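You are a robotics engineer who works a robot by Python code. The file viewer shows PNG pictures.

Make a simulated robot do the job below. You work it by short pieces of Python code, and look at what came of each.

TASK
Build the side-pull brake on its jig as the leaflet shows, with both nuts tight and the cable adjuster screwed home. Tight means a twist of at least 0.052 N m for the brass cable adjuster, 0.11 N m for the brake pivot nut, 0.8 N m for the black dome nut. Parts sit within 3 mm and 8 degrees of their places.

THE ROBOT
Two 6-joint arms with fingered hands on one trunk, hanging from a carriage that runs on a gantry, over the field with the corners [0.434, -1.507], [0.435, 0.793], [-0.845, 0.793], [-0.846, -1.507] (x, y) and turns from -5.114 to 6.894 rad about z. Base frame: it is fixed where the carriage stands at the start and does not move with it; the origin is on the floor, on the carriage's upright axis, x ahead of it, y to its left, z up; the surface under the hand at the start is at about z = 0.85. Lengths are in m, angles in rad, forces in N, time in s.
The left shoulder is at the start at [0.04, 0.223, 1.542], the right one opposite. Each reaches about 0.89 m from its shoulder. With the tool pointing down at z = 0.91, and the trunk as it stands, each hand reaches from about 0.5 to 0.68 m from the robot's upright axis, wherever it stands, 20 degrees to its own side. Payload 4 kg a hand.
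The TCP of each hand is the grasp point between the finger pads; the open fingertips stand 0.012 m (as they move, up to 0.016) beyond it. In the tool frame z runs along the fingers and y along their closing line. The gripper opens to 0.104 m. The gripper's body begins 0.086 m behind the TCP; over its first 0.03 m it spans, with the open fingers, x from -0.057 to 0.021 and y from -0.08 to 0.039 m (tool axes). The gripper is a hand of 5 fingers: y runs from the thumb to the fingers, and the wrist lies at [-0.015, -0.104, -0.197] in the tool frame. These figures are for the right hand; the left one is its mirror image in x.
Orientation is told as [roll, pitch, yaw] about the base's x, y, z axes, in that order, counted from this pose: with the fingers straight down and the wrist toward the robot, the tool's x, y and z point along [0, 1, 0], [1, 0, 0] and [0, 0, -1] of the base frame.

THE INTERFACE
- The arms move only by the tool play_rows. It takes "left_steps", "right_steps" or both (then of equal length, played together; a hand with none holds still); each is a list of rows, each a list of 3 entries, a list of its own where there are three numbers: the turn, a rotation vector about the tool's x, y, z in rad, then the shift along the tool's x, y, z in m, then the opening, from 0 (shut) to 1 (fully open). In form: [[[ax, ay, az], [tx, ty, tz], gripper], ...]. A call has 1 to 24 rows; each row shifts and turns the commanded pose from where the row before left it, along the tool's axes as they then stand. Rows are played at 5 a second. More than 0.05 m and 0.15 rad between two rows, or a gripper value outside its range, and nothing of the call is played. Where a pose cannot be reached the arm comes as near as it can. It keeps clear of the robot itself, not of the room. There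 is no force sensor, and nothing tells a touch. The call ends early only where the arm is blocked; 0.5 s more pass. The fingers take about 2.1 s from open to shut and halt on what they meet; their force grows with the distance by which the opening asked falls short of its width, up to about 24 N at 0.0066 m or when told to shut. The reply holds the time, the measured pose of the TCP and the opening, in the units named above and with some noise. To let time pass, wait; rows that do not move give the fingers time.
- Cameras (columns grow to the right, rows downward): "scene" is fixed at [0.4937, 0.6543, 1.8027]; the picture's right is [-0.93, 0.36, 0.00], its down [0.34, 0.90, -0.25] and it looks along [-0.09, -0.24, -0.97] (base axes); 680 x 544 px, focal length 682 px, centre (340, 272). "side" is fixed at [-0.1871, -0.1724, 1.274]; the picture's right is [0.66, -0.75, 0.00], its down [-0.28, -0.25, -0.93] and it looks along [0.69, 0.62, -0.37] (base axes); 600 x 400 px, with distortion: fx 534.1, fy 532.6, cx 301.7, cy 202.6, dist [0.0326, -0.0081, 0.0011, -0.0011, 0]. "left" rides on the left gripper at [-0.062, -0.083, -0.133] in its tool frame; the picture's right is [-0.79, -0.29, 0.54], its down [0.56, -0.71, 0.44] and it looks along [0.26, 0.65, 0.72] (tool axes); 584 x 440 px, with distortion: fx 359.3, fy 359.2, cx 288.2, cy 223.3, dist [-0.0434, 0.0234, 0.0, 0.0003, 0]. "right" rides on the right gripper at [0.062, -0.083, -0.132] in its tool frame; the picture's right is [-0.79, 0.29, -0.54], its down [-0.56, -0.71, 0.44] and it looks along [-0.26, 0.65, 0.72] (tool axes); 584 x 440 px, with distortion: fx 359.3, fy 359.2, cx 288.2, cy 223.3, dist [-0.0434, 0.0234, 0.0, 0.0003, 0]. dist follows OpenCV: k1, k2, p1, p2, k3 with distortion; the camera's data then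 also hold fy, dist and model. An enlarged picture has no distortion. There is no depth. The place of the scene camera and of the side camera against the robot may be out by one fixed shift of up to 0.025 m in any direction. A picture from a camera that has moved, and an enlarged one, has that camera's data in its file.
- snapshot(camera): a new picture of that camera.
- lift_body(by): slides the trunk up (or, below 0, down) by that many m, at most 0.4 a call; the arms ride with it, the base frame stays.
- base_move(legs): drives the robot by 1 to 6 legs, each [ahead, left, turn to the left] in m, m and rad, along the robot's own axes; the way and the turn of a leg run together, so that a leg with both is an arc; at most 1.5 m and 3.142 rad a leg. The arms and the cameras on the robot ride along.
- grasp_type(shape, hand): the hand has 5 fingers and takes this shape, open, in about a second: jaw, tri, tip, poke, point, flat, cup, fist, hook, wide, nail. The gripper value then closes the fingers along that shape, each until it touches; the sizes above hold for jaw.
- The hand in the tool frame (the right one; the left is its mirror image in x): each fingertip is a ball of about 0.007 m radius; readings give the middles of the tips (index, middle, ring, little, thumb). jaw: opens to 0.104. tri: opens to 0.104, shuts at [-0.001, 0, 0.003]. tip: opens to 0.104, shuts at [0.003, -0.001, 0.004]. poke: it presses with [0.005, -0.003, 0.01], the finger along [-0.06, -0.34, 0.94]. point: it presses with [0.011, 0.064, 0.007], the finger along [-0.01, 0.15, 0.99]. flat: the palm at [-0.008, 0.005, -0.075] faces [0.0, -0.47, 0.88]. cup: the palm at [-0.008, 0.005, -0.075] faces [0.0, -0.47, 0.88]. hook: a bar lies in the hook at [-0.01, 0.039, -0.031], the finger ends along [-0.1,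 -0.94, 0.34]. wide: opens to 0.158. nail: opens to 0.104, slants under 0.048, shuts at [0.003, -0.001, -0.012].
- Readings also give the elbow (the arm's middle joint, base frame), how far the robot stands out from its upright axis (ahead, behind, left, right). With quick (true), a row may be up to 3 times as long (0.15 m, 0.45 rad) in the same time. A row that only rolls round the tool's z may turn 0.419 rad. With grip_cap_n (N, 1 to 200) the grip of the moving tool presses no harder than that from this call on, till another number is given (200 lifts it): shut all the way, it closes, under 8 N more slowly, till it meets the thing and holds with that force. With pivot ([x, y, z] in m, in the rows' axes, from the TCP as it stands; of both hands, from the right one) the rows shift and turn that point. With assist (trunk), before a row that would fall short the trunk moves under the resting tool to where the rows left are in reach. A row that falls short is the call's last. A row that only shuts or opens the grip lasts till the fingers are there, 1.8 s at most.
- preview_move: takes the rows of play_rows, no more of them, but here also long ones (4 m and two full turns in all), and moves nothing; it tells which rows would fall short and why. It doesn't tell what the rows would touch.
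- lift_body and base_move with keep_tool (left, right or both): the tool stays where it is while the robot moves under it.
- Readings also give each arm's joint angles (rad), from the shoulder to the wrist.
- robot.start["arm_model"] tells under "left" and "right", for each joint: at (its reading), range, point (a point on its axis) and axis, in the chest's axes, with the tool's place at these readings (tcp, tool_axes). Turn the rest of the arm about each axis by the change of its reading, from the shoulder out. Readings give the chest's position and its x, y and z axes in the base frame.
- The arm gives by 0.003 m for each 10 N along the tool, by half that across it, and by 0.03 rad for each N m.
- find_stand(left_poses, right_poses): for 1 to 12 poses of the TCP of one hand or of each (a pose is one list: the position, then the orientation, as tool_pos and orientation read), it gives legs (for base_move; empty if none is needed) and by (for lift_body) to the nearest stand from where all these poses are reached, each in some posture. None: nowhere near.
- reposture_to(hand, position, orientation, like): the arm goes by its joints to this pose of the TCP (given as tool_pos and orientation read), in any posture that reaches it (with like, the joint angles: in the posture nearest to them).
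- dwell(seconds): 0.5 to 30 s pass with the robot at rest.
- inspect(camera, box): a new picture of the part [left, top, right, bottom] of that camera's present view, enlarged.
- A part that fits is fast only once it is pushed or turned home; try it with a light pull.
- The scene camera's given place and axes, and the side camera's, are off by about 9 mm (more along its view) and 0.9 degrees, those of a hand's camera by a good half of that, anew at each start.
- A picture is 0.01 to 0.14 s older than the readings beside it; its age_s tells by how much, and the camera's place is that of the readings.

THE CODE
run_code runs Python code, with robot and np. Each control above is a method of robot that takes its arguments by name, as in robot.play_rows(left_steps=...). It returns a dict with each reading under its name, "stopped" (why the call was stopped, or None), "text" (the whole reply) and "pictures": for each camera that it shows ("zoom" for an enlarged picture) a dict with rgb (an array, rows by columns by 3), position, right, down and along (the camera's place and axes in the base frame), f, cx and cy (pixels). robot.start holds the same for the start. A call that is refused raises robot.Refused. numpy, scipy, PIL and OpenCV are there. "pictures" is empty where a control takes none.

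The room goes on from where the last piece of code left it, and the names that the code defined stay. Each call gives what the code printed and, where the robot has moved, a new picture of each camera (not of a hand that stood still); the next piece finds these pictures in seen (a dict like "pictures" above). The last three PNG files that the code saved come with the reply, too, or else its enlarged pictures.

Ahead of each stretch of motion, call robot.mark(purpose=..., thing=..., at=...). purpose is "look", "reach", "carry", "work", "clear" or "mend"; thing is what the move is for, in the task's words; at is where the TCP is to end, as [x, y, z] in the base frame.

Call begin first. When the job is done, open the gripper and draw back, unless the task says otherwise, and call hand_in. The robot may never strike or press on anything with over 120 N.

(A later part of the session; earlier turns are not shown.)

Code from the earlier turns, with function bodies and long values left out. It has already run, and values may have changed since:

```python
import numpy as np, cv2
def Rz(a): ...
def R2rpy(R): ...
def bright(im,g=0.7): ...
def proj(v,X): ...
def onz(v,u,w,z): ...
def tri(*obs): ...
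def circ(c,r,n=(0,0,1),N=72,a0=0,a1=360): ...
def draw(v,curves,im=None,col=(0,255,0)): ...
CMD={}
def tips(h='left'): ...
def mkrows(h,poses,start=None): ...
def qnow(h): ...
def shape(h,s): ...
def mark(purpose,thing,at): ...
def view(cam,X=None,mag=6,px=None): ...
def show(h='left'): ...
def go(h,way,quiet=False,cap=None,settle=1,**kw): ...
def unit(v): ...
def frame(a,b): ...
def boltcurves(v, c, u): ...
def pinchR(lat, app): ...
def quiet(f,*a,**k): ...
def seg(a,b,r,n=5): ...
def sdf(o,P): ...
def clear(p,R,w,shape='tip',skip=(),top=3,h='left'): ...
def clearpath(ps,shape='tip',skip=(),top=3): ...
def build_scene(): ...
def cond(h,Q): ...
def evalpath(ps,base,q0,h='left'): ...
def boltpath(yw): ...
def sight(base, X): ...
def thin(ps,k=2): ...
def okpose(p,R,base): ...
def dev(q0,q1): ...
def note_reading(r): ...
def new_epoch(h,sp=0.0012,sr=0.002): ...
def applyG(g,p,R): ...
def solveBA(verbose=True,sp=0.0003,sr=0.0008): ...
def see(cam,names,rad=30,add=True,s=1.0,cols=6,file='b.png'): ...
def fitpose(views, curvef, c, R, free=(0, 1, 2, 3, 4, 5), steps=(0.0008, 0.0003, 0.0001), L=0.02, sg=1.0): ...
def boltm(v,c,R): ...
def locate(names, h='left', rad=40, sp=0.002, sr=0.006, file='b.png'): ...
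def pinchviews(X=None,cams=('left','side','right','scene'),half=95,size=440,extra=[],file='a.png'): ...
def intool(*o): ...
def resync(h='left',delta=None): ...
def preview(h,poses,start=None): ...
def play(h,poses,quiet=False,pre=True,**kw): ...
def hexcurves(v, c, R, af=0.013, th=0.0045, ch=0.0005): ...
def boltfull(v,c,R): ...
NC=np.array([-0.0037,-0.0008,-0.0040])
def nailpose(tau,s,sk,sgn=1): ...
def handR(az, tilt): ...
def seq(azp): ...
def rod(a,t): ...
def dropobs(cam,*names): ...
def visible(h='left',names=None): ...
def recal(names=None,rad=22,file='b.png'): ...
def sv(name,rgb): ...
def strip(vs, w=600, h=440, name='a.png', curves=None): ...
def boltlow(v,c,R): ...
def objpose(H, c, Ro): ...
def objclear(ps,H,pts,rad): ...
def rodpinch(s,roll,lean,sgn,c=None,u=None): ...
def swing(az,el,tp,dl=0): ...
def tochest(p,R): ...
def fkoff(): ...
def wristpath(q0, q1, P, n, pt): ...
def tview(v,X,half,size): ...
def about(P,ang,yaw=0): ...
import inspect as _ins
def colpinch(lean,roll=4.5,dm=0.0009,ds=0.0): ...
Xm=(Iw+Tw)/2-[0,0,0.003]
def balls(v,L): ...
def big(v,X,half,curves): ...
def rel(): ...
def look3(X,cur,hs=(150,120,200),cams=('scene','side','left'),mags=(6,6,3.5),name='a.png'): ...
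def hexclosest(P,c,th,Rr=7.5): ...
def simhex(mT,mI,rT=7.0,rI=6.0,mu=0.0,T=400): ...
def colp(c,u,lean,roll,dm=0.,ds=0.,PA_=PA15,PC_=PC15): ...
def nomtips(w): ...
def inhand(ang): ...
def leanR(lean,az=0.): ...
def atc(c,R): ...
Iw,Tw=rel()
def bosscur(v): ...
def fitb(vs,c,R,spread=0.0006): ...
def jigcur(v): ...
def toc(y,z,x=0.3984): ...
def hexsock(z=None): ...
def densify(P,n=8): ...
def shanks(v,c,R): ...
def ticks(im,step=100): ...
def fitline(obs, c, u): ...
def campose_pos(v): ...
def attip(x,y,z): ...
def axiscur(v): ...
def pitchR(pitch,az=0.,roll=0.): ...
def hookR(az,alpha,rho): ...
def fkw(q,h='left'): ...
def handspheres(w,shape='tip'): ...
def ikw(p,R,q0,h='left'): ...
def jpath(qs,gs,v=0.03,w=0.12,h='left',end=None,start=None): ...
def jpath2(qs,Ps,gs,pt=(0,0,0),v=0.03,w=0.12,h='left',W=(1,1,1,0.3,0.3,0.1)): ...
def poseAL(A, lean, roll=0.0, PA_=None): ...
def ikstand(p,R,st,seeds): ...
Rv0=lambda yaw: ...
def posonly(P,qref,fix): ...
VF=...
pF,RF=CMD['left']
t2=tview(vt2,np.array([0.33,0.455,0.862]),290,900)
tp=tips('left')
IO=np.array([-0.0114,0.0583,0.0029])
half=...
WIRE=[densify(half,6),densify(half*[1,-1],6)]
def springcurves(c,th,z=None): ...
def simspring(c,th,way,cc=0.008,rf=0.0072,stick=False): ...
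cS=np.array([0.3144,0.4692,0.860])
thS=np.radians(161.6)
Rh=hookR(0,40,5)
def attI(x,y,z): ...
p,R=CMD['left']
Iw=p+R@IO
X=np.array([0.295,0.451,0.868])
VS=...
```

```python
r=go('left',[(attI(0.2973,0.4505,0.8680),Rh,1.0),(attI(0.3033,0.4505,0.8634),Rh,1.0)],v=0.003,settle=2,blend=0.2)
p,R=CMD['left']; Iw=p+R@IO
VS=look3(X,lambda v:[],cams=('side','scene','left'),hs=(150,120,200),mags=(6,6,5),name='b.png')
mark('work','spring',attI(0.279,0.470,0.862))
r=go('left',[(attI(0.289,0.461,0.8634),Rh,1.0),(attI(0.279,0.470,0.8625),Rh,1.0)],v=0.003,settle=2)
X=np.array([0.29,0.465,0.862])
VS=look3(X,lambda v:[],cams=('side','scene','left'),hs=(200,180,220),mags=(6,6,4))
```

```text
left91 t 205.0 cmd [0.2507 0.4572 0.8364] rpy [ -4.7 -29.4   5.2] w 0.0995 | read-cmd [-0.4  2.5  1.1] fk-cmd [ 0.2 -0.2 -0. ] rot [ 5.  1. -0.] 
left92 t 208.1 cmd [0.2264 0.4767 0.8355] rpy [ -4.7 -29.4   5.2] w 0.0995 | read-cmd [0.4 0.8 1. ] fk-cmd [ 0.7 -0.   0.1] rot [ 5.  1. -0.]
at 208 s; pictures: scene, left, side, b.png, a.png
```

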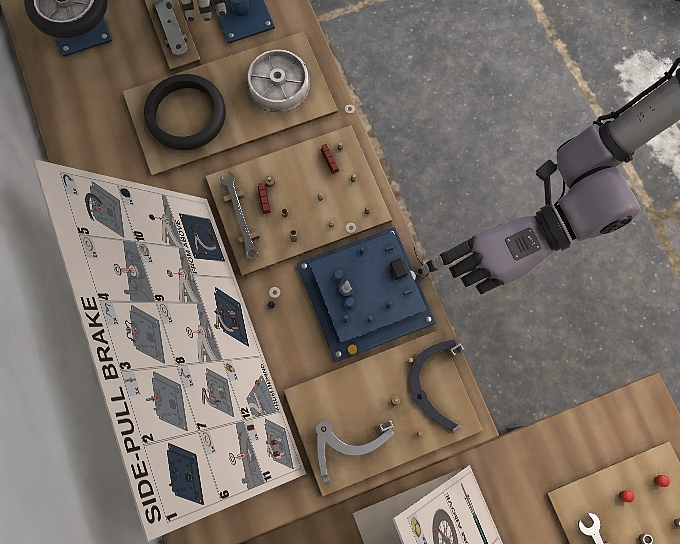

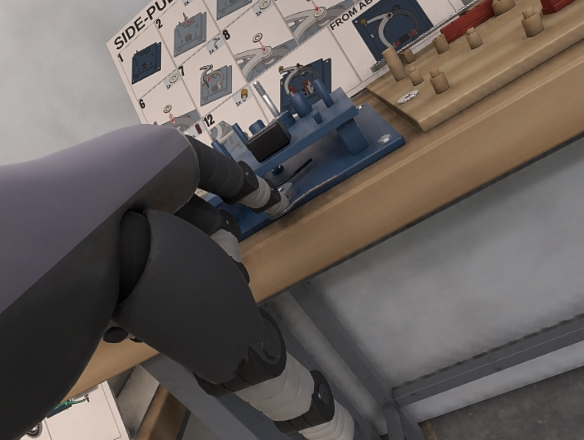

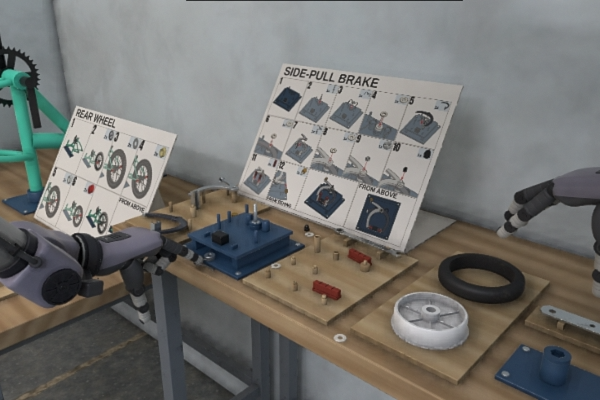

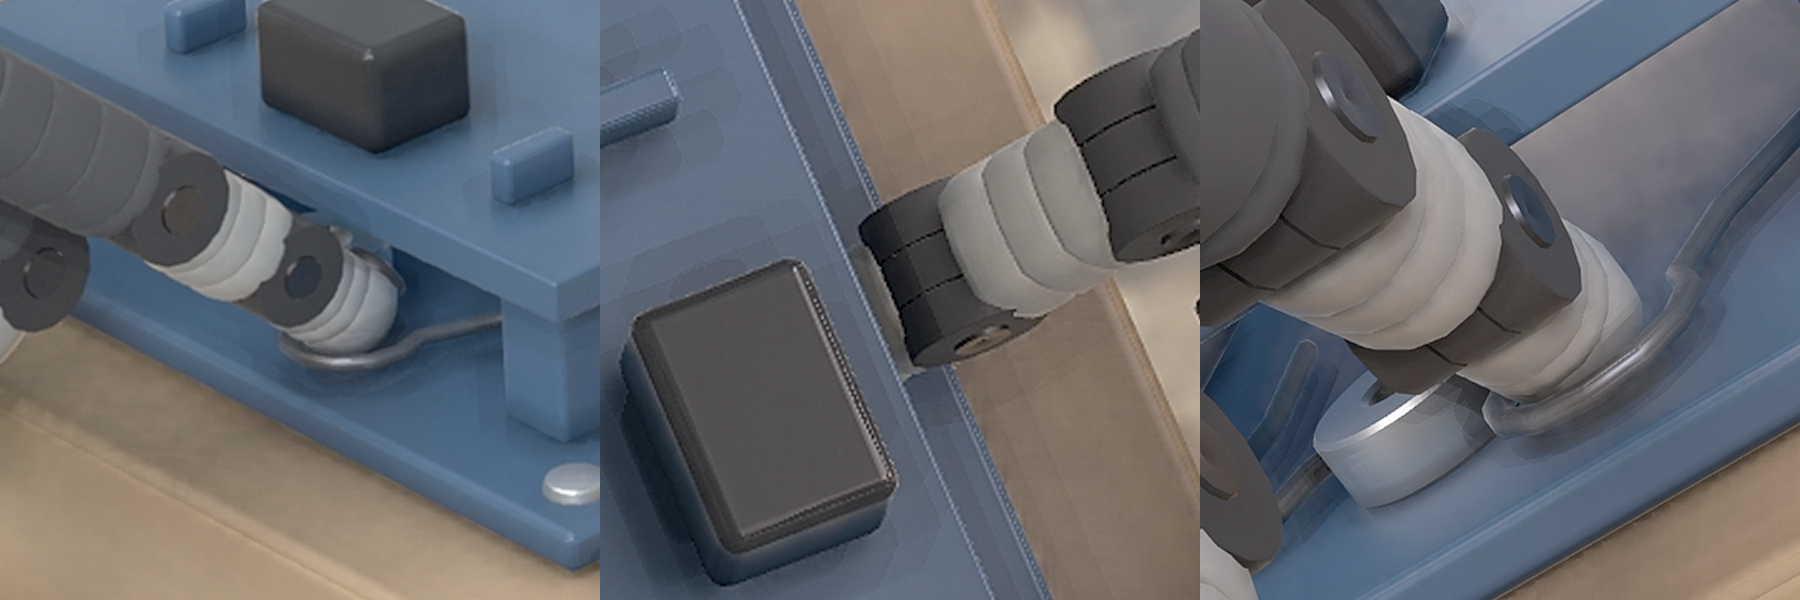

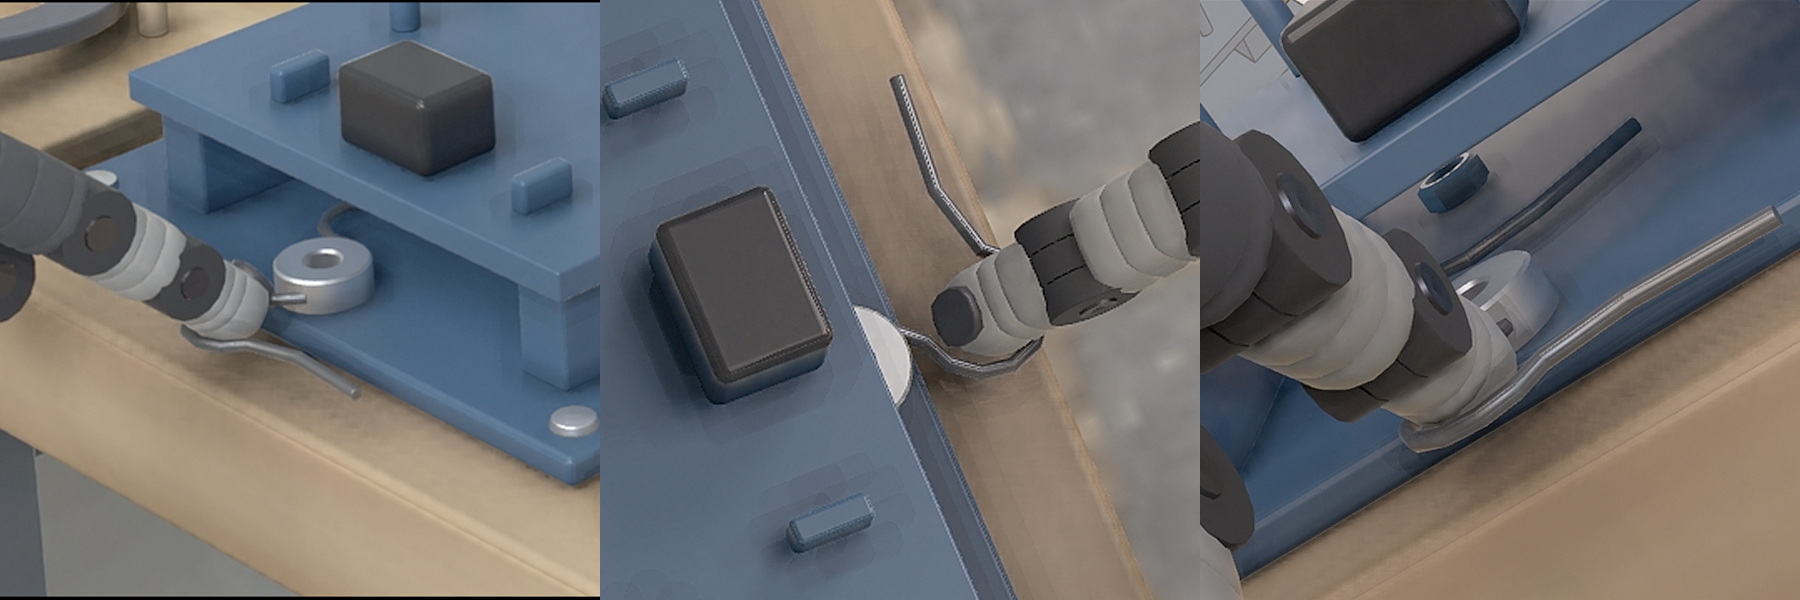

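```python
TS=[tview(v,X,hf,600) for v,hf in zip(VS,(200,180,220))]
h1=onz(TS[0],323,261,0.8635); print('hub',h1.round(4),'tip',onz(TS[1],896-600,77,0.860).round(4),onz(TS[0],357,396,0.860).round(4))
def fitspring(views,c,th):
    c,R,s=fitpose(views,lambda v,c,R:[c+np.c_[w,np.zeros(len(w))]@R.T for w in WIRE[:1]]+[circ(c+R[:,2]*0.0035,0.009,R[:,2])],np.array(c),Rz(th),free=(0,1,5)); return c,np.arctan2(R[1,0],R[0,0]),s
d=onz(TS[1],896-600,77,0.860)-h1; thS=np.arctan2(d[1],d[0])-np.arctan2(33,-31); print(np.degrees(thS)%360,np.linalg.norm(d[:2]))
# nut, with each picture shifted so that known jig corners fit
def shifted(t,pairs,px):
    d=np.mean([np.ravel(proj(t,np.array(X)))[:2]-np.array(u) for X,u in pairs],axis=0); print('shift',d.round(1)); return (t,px[0]+d[0],px[1]+d[1])
o1=shifted(t2,[((0.306,0.4228,0.8565),(846,395)),((0.4247,0.5143,0.8565),(147,565))],(271,523))
o2=shifted(TS[2],[(tuple(h1),(1477-1200,291))],(1453-1200,183))
print(tri(o1,o2),onz(*o1,0.8587),onz(*o2,0.8587))
```

```text
hub [0.3008 0.4716 0.8635] tip [0.277  0.4333 0.86  ] [0.2763 0.4325 0.86  ]
104.94327021459864 0.04507020227872196
shift [-15.4 -13.6]
shift [-24.1  -4.8]
(array([0.4028, 0.4931, 0.8566]), array([0.55, 0.55])) [0.3863 0.4879 0.8587] [0.3907 0.4905 0.8587]
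at 208 s; pictures: none, as the robot has not moved
```

```python
r=go('left',[(attI(0.2718,0.4705,0.8615),Rh,1.0)],v=0.003,settle=1,quiet=True)
mark('clear','spring',attI(0.271,0.470,0.885))
r=go('left',[(attI(0.2728,0.470,0.866),Rh,1.0),(attI(0.271,0.470,0.885),Rh,1.0)],v=0.005,settle=1)
VS=[view('side',X,6),view('scene',X,6),view('right',X,6)]
TS=[tview(v,X,hf,600) for v,hf in zip(VS,(200,180,200))]
cS=np.array([0.2938,0.4716,0.860]); thS=np.radians(103)
sv('a.png',np.hstack([draw(t,springcurves(cS,thS),bright(t['rgb'])) for t in TS]))
```

```text
left94 t 211.2 cmd [0.2184 0.4767 0.858 ] rpy [ -4.6 -29.3   5.1] w 0.0995 | read-cmd [-0.   1.3  0.7] fk-cmd [ 0.7 -0.3 -0.3] rot [ 5.  3. -2.]
at 211 s; pictures: scene, left, side, a.png
```

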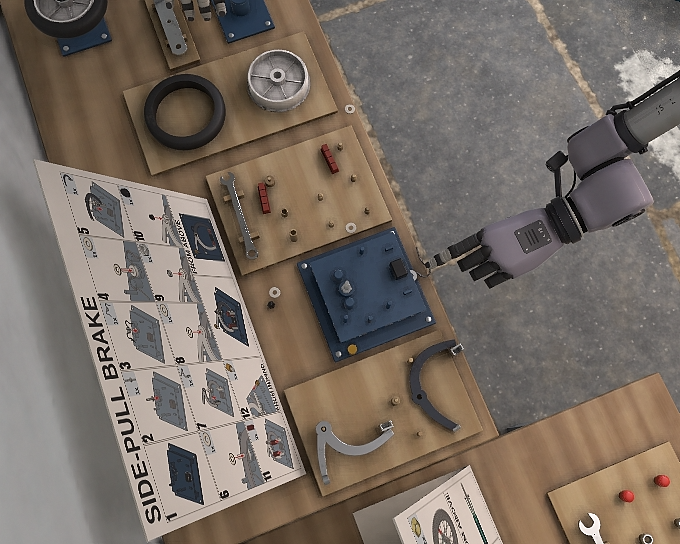

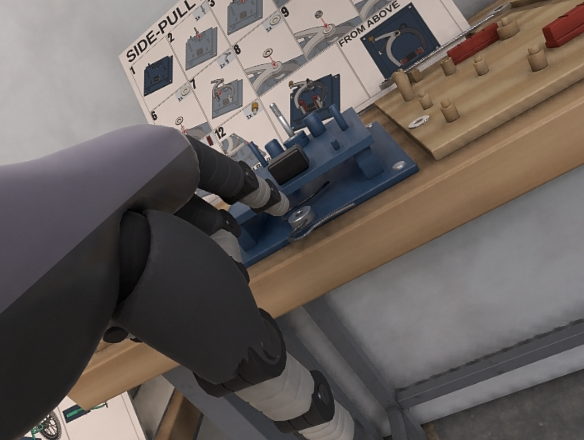

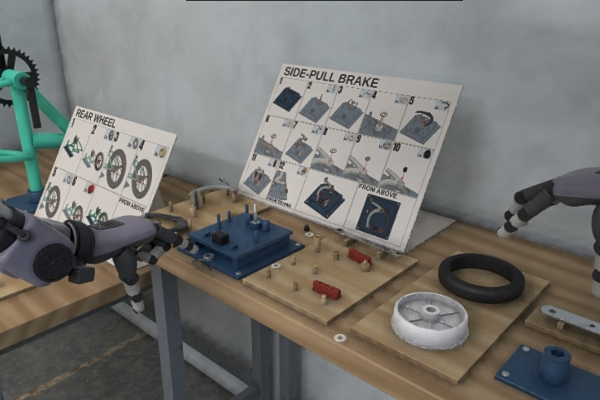

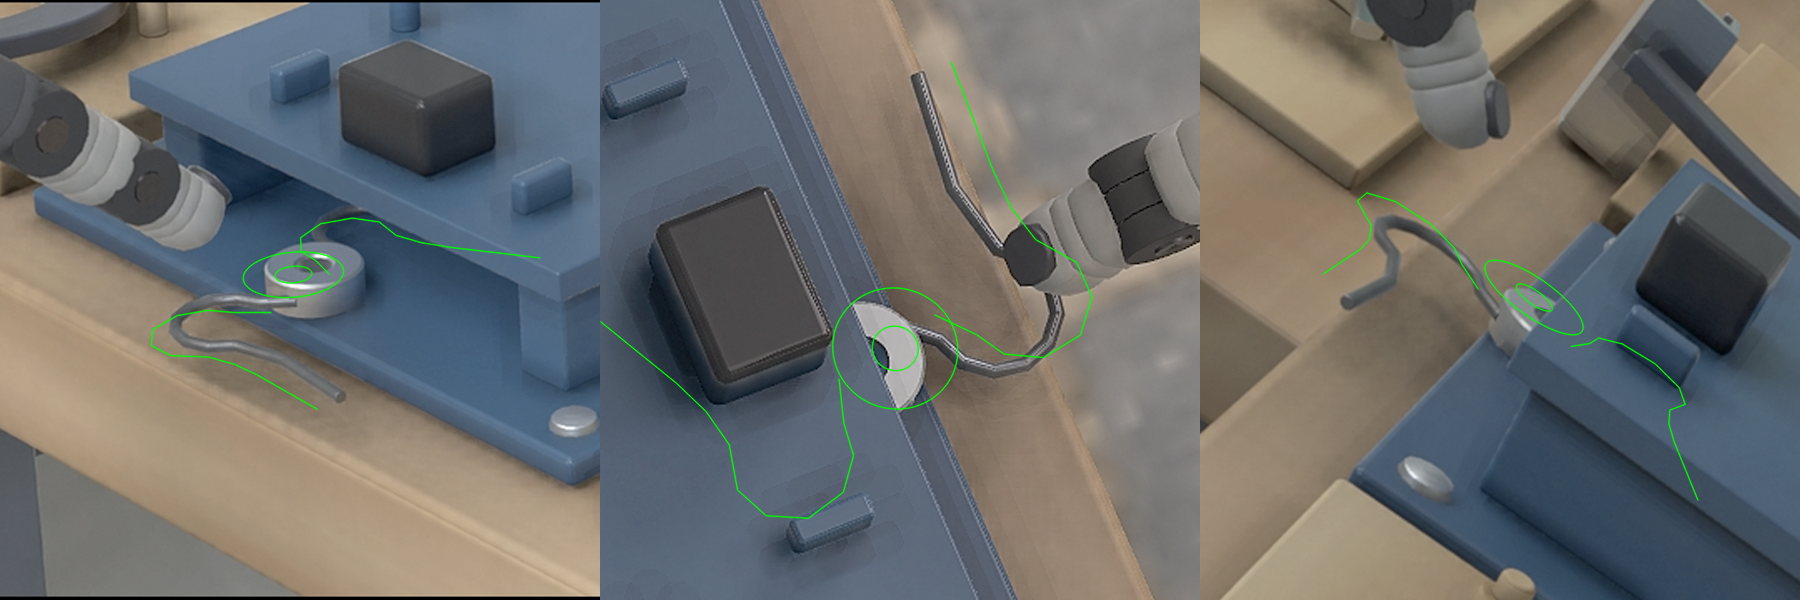

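```python
h1=onz(TS[0],315,263,0.8635); print(h1.round(4))
mark('mend','spring',attI(0.2715,0.470,0.8632))
r=go('left',[(attI(0.2775,0.4695,0.868),Rh,1.0),(attI(0.2785,0.4695,0.8632),Rh,1.0)],v=0.005,settle=0,quiet=True,blend=0.1)
r=go('left',[(attI(0.2715,0.470,0.8632),Rh,1.0)],v=0.002,settle=2)
VS=[view('side',X,6),view('scene',X,6),view('right',X,6)]
TS=[tview(v,X,hf,600) for v,hf in zip(VS,(200,180,200))]
sv('a.png',np.hstack([draw(t,springcurves(cS,thS),bright(t['rgb'])) for t in TS]))
```

```text
[0.2993 0.4721 0.8635]
left96 t 214.5 cmd [0.2189 0.4767 0.8362] rpy [ -4.6 -29.4   5.2] w 0.0995 | read-cmd [-0.3  2.3  2.3] fk-cmd [0.1 0.6 0.4] rot [5. 1. 0.]
at 215 s; pictures: scene, left, side, a.png
```

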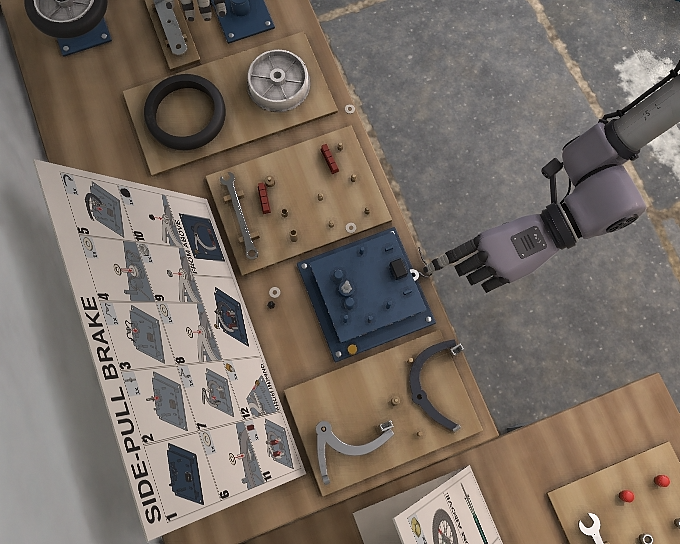

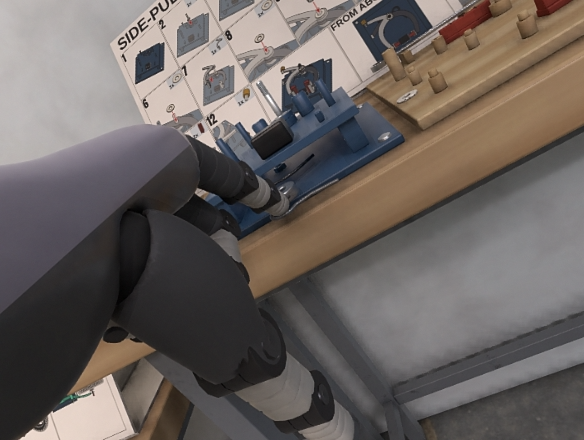

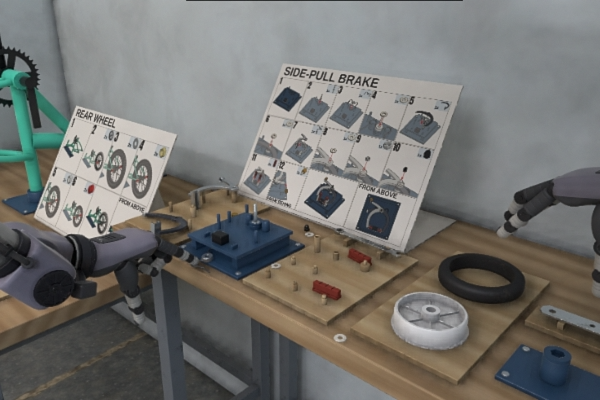

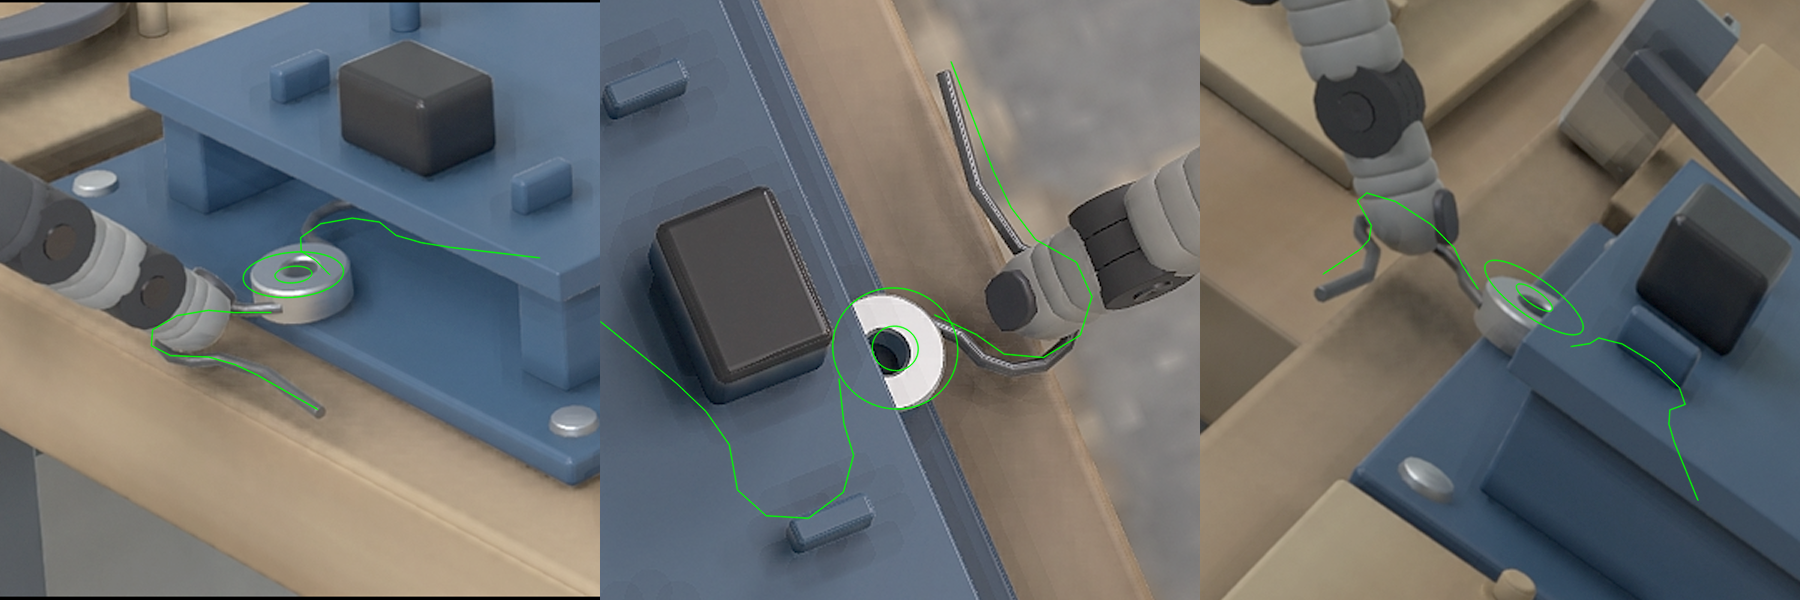

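```python
print(onz(TS[0],300,268,0.8638).round(4))
TN=np.array([-0.001,-0.016,-0.0125]); IN_=np.array([-0.0066,0.0135,-0.012]); PAN=unit(IN_-TN)
def nailR(A,lean): return poseAL(A,lean,0,PAN)
for hx in [0.2935,0.2945,0.2955]:
    for A in [90,97]:
        for lean in [15,25,35]:
            R=nailR(A,lean); G=np.array([hx,0.472,0.8565+0.004*np.sin(np.radians(lean))]); p=G-R@NC
            q=ikw(p,R,[-0.57,0.24,1.81,-0.49,-1.19,2.27])
            print(hx,A,lean,clear(p,R,0.028,'nail',top=3,skip=('base',)),q.round(2) if hx==0.2935 else '')
```

```text
[0.2958 0.4721 0.8638]
0.2935 90 15 [(-2.5, 'thumb', 'deck'), (1.2, 'thumb', 'railR'), (5.8, 'index', 'deck')] [-0.5   0.17  1.75 -0.54 -1.23  2.09]
0.2935 90 25 [(-0.0, 'thumb', 'deck'), (3.3, 'thumb', 'railR'), (6.3, 'index', 'table')] [-0.58  0.18  1.74 -0.62 -1.04  2.29]
0.2935 90 35 [(1.9, 'thumb', 'deck'), (5.5, 'thumb', 'railR'), (6.0, 'index', 'table')] [-0.64  0.2   1.68 -0.76 -0.84  2.56]
0.2935 97 15 [(-8.0, 'thumb', 'deck'), (-2.6, 'thumb', 'railR'), (6.2, 'thumb', 'table')] [-0.46  0.15  1.73 -0.54 -1.32  2.17]
0.2935 97 25 [(-4.3, 'thumb', 'deck'), (-1.2, 'thumb', 'railR'), (6.3, 'index', 'table')] [-0.54  0.15  1.73 -0.63 -1.13  2.35]
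0.2935 97 35 [(-2.4, 'thumb', 'deck'), (0.6, 'thumb', 'railR'), (6.0, 'index', 'table')] [-0.6   0.16  1.68 -0.77 -0.94  2.6 ]
0.2945 90 15 [(-3.5, 'thumb', 'deck'), (0.4, 'thumb', 'railR'), (4.9, 'index', 'deck')] 
0.2945 90 25 [(-0.8, 'thumb', 'deck'), (2.4, 'thumb', 'railR'), (6.3, 'index', 'table')] 
0.2945 90 35 [(1.0, 'thumb', 'deck'), (4.6, 'thumb', 'railR'), (6.0, 'index', 'table')] 
0.2945 97 15 [(-9.0, 'thumb', 'deck'), (-3.1, 'thumb', 'railR'), (6.2, 'thumb', 'table')] 
0.2945 97 25 [(-5.3, 'thumb', 'deck'), (-1.9, 'thumb', 'railR'), (6.3, 'index', 'table')] 
0.2945 97 35 [(-3.1, 'thumb', 'deck'), (-0.3, 'thumb', 'railR'), (6.0, 'index', 'table')] 
0.2955 90 15 [(-4.5, 'thumb', 'deck'), (-0.5, 'thumb', 'railR'), (4.0, 'index', 'deck')] 
0.2955 90 25 [(-1.5, 'thumb', 'deck'), (1.6, 'thumb', 'railR'), (6.3, 'index', 'table')] 
0.2955 90 35 [(0.2, 'thumb', 'deck'), (3.6, 'thumb', 'railR'), (6.0, 'index', 'table')] 
0.2955 97 15 [(-10.0, 'thumb', 'deck'), (-3.6, 'thumb', 'railR'), (6.2, 'thumb', 'table')] 
0.2955 97 25 [(-6.3, 'thumb', 'deck'), (-2.6, 'thumb', 'railR'), (6.3, 'index', 'table')] 
0.2955 97 35 [(-3.6, 'thumb', 'deck'), (-1.1, 'thumb', 'railR'), (6.0, 'index', 'table')]
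at 215 s; pictures: none, as the robot has not moved
```

```python
RN=nailR(85,27); GN=np.array([0.2958,0.472,0.8565+0.0018]); pN=GN-RN@NC
print(clear(pN,RN,0.028,'nail',top=3,skip=('base',)))
mark('clear','spring',attI(0.2705,0.470,0.885))
r=go('left',[(attI(0.2712,0.470,0.868),Rh,1.0),(attI(0.268,0.470,0.888),Rh,1.0)],v=0.005,settle=0,quiet=True)
r=shape('left','nail')
p0,R0_=CMD['left']; q0=ikw(p0,R0_,qnow('left'))
pA=pN+[-0.012,0,0.03]; qA=ikw(pA,RN,[-0.6,0.2,1.74,-0.6,-0.95,2.25]); print(q0,qA)
qm=posonly(np.array([0.235,0.476,0.885]),[-0.9,0.55,1.7,0.2,0.0,0.65],(3,4,5))
qm2=posonly(np.array([0.262,0.474,0.898]),[-0.75,0.45,1.8,-0.15,-0.5,1.4],(3,4,5))
ps,qo=jpath([q0,qm,qm2,qA],[1,0.9,0.5,0.27],v=0.025,w=0.125)
print(len(ps),clearpath(ps,'tip',top=4))
for (p,R,g),q in zip(ps,qo): print(p.round(3),np.degrees(R2rpy(R)).round(0),round(g,2),q.round(2))
VS=[view('side',X,6),view('scene',X,6)]
TS=[tview(v,X,hf,600) for v,hf in zip(VS,(200,180))]
cS=np.array([0.296,0.472,0.860]); thS=np.radians(104)
sv('a.png',np.hstack([draw(t,springcurves(cS,thS),bright(t['rgb'])) for t in TS]))
```

```text
[(1.7, 'thumb', 'deck'), (3.8, 'index', 'deck'), (5.3, 'thumb', 'railR')]
[-0.94    0.5024  1.629   0.5493  0.4805  0.0264] [-0.6825  0.244   1.8676 -0.5859 -0.9951  2.2724]
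20 [(3.0, 'index', 'deck', 17), (3.4, 'index', 'block', 8), (6.6, 'thumb', 'deck', 19), (11.3, 'index', 'railL', 16)]
[0.219 0.478 0.865] [ -5. -27.   3.] 1.0 [-0.95  0.55  1.65  0.52  0.44  0.08]
[0.226 0.479 0.872] [ -6. -22.  -2.] 0.99 [-0.98  0.64  1.69  0.45  0.34  0.2 ]
[0.231 0.48  0.878] [ -7. -16.  -5.] 0.97 [-1.    0.73  1.74  0.37  0.24  0.33]
[0.235 0.479 0.884] [-8. -9. -6.] 0.94 [-1.02  0.82  1.79  0.28  0.11  0.5 ]
[0.235 0.475 0.885] [-9. -3. -3.] 0.89 [-1.02  0.84  1.83  0.18 -0.03  0.69]
[0.237 0.47  0.887] [-10.   0.   3.] 0.81 [-1.01  0.83  1.87  0.1  -0.15  0.86]
[0.244 0.466 0.89 ] [-11.   2.  10.] 0.72 [-1.    0.81  1.9   0.03 -0.25  1.02]
[0.251 0.466 0.894] [-11.   3.  17.] 0.62 [-0.98  0.79  1.93 -0.04 -0.35  1.16]
[0.258 0.469 0.897] [-11.   4.  24.] 0.55 [-0.96  0.76  1.94 -0.1  -0.43  1.29]
[0.262 0.475 0.898] [-11.   4.  31.] 0.5 [-0.94  0.73  1.95 -0.16 -0.51  1.41]
[0.266 0.481 0.899] [-11.   3.  38.] 0.46 [-0.91  0.7   1.95 -0.21 -0.58  1.53]
[0.269 0.485 0.899] [-12.   2.  45.] 0.42 [-0.89  0.66  1.94 -0.26 -0.64  1.63]
[0.272 0.488 0.899] [-13.   2.  52.] 0.39 [-0.87  0.61  1.94 -0.31 -0.69  1.72]
[0.275 0.49  0.898] [-15.   1.  58.] 0.37 [-0.84  0.56  1.94 -0.35 -0.75  1.81]
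[0.277 0.49  0.897] [-17.   1.  65.] 0.34 [-0.81  0.51  1.93 -0.4  -0.8   1.9 ]
[0.278 0.489 0.895] [-19.   1.  72.] 0.32 [-0.79  0.46  1.92 -0.44 -0.84  1.99]
[0.28  0.486 0.892] [-22.   2.  79.] 0.3 [-0.76  0.4   1.91 -0.48 -0.89  2.07]
[0.281 0.482 0.889] [-24.   2.  85.] 0.29 [-0.73  0.34  1.89 -0.52 -0.93  2.15]
[0.282 0.476 0.885] [-26.   3.  92.] 0.28 [-0.7   0.28  1.88 -0.56 -0.97  2.23]
[0.282 0.472 0.883] [-27.   4.  95.] 0.27 [-0.68  0.24  1.87 -0.59 -1.    2.27]
at 217 s; pictures: scene, left, side, a.png
```

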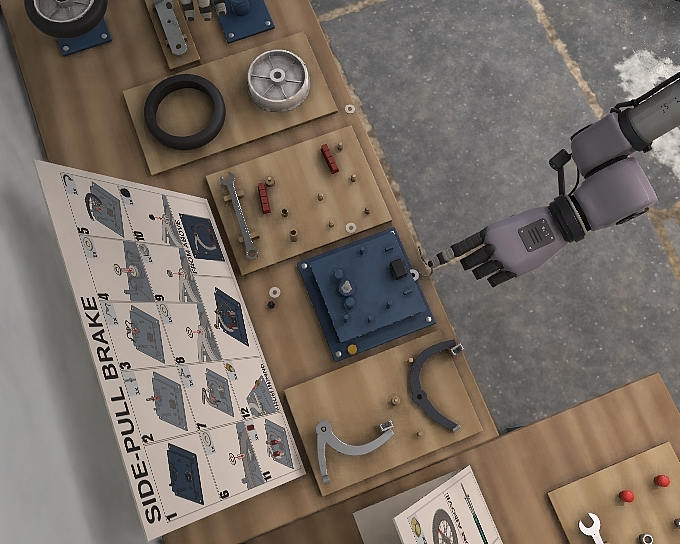

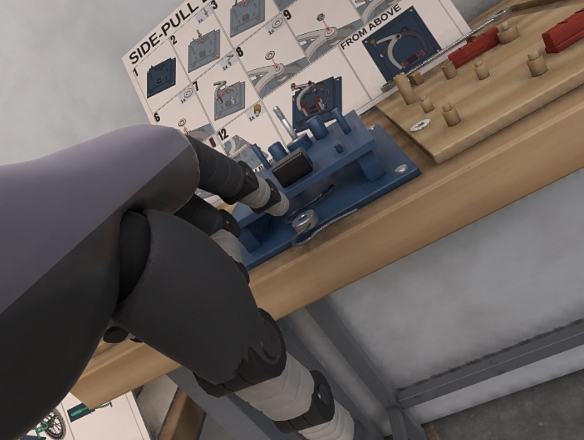

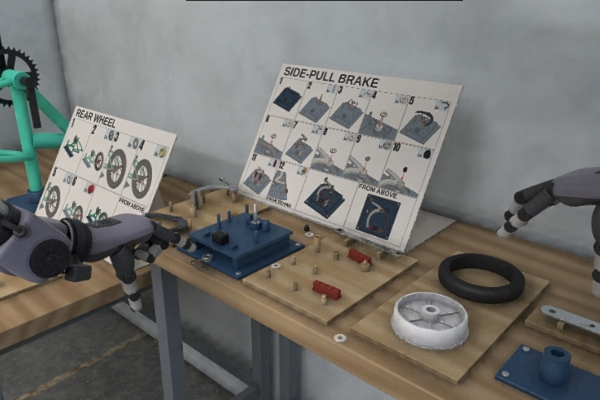

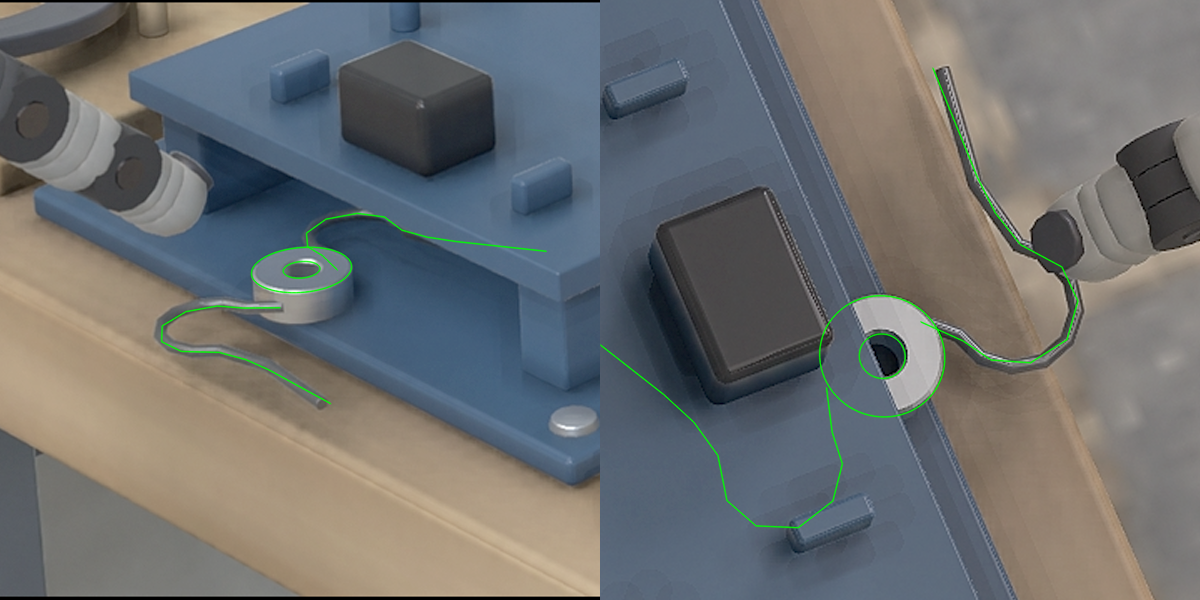

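```python
GN=np.array([0.296,0.472,0.8565+0.0018]); pN=GN-RN@NC; pA=pN+[-0.012,0,0.03]; qA=ikw(pA,RN,qA)
qm=posonly(np.array([0.222,0.476,0.892]),[-1.0,0.8,1.8,0.2,0.0,0.72],(3,4,5))
qm2=posonly(np.array([0.248,0.472,0.912]),[-0.9,0.7,1.9,-0.12,-0.5,1.42],(3,4,5))
ps,qo=jpath([q0,qm,qm2,qA],[1,0.8,0.4,0.27],v=0.025,w=0.125)
print(len(ps),clearpath(ps,'tip',top=3),clearpath(ps[10:],'nail',top=3))
ps[-1]=(pA,RN,0.27); ps+= [ps[-1]]*2
mark('reach','spring',pN)
r=play('left',ps,grip_cap_n=200); print(qnow('left'),qA)
tp=tips('left'); print(tp[[0,4]])
p,R=CMD['left']; Iw=p+R@tp[0]; Tw=p+R@tp[4]; Xm=(Iw+Tw)/2
VS=look3(Xm-[0,0,0.01],lambda v:balls(v,[(Iw,0.007),(Tw,0.008)])+springcurves(cS,thS),cams=('side','right','left'),hs=(200,200,220),mags=(6,6,3))
```

```text
21 [(4.5, 'index', 'deck', 20), (6.4, 'thumb', 'deck', 20), (13.6, 'thumb', 'block', 20)] [(14.9, 'index', 'deck', 10), (15.9, 'thumb', 'deck', 10), (19.5, 'thumb', 'block', 10)]
Traceback (most recent call last):
  File "code161", line 8, in <module>
    r=play('left',ps,grip_cap_n=200); print(qnow('left'),qA)
RuntimeError: preview: left hand would fall short: row 5, 6, 7, 8, 9, 10, 11, 12, 13, 14, 15, 16, 17, 18, 20 (row 5: the arm can't take that pose from this posture; short by 0.006 m and 0.105 rad; another posture of the arm reaches the last pose; with assist the robot looks for a place from which the rows are in reach)
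at 217 s; pictures: scene, side
```

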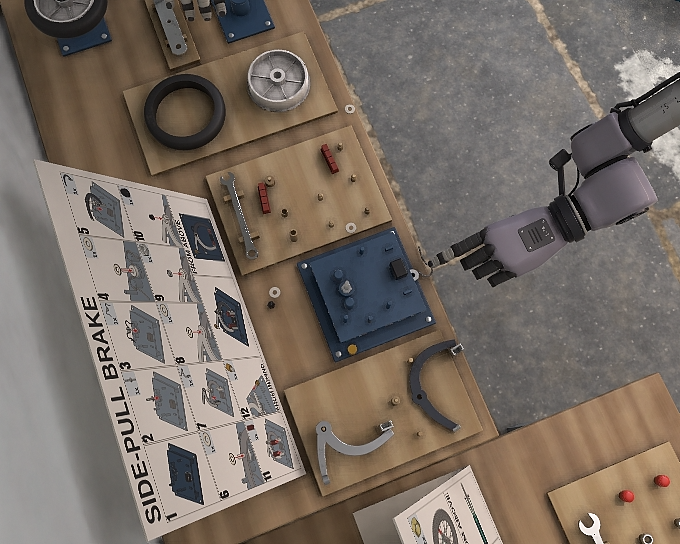

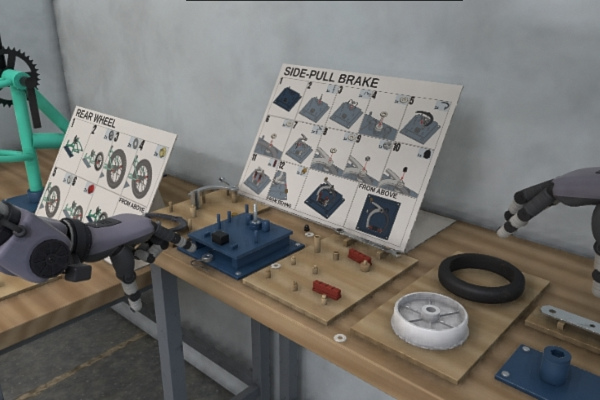

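```python
print(qo[2:9].round(2))
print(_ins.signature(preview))
for Pm,j4 in [([0.235,0.476,0.885],0.2),([0.235,0.46,0.885],0.2),([0.232,0.47,0.88],0.3),([0.232,0.47,0.88],0.0),([0.228,0.465,0.875],0.2)]:
    qm=posonly(np.array(Pm),[-1.0,0.8,1.8,j4,0.0,0.9-j4],(3,4,5))
    qm2=posonly(np.array([0.252,0.470,0.908]),[-0.9,0.7,1.9,-0.12,-0.55,1.42],(3,4,5))
    ps,qo=jpath([q0,qm,qm2,qA],[1,0.75,0.4,0.27],v=0.025,w=0.12)
    ps[-1]=(pA,RN,0.27)
    pv=robot.preview_move(left_steps=mkrows('left',ps))
    print(Pm,j4,len(ps),qo[:,0].min().round(2),clearpath(ps[:12],'tip',top=2),pv['text'][:160])
```

```text
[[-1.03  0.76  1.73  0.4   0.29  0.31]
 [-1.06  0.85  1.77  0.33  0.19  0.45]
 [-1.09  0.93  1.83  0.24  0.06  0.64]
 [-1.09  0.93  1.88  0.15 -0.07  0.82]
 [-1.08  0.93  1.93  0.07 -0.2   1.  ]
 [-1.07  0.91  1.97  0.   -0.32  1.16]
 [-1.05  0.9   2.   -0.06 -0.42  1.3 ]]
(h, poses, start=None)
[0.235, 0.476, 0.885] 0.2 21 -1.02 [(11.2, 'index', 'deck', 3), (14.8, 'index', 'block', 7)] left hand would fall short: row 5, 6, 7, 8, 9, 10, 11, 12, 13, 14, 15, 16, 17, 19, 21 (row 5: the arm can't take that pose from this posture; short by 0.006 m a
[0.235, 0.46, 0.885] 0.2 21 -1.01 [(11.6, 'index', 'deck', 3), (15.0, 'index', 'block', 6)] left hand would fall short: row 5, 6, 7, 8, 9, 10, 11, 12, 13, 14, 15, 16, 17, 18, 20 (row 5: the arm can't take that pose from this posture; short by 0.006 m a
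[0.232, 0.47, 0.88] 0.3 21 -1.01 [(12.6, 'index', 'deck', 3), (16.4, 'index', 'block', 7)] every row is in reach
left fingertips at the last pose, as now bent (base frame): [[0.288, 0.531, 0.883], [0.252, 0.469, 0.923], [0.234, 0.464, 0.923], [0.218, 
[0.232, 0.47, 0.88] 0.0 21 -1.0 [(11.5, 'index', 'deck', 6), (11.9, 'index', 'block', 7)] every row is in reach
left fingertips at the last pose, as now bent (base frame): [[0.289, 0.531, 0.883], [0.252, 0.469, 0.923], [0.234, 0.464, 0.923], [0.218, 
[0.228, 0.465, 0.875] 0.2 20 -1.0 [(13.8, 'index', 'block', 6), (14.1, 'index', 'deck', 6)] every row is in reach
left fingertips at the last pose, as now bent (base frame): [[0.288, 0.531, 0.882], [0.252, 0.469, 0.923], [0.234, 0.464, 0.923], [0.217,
at 217 s; pictures: scene, side
```

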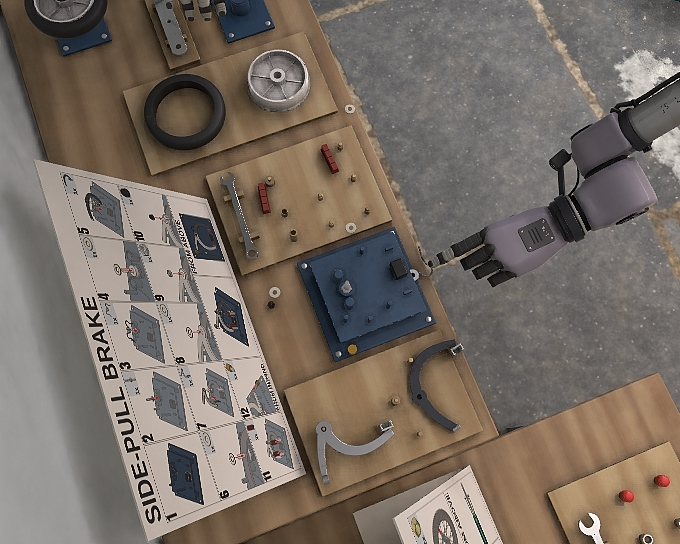

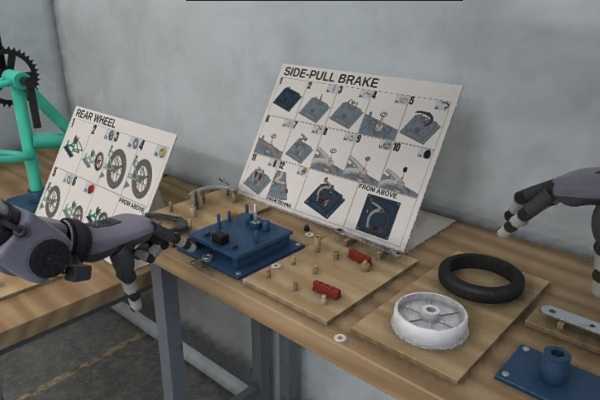

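```python
print(min((p+R@np.array([0,-g*0.052-0.008,0.003]))[2] for p,R,g in ps if (p+R@np.array([0,-g*0.052-0.008,0.003]))[0]>0.24))
ps+= [ps[-1]]*2
mark('reach','spring',pN)
r=play('left',ps,grip_cap_n=200); print(qnow('left'),qA)
tp=tips('left'); print(tp[[0,4]])
p,R=CMD['left']; Iw=p+R@tp[0]; Tw=p+R@tp[4]; Xm=(Iw+Tw)/2
VS=look3(Xm-[0,0,0.01],lambda v:balls(v,[(Iw,0.007),(Tw,0.008)])+springcurves(cS,thS),cams=('side','right','left'),hs=(200,200,220),mags=(6,6,3))
```

```text
0.8818920998878577
left99 t 222.0 cmd [0.2825 0.4723 0.883 ] rpy [-26.9   4.1  94.9] w 0.0287 | read-cmd [0.2 0.5 1.4] fk-cmd [ 0.8 -0.7 -0.7] rot [-1. -3. -1.] 
[-0.684  0.243  1.868 -0.588 -0.991  2.274] [-0.6819  0.2439  1.8674 -0.5857 -0.9953  2.2719]
[[-0.0083  0.0197 -0.0118]
 [-0.0008 -0.0225 -0.0136]]
at 222 s; pictures: scene, left, side, a.png
```

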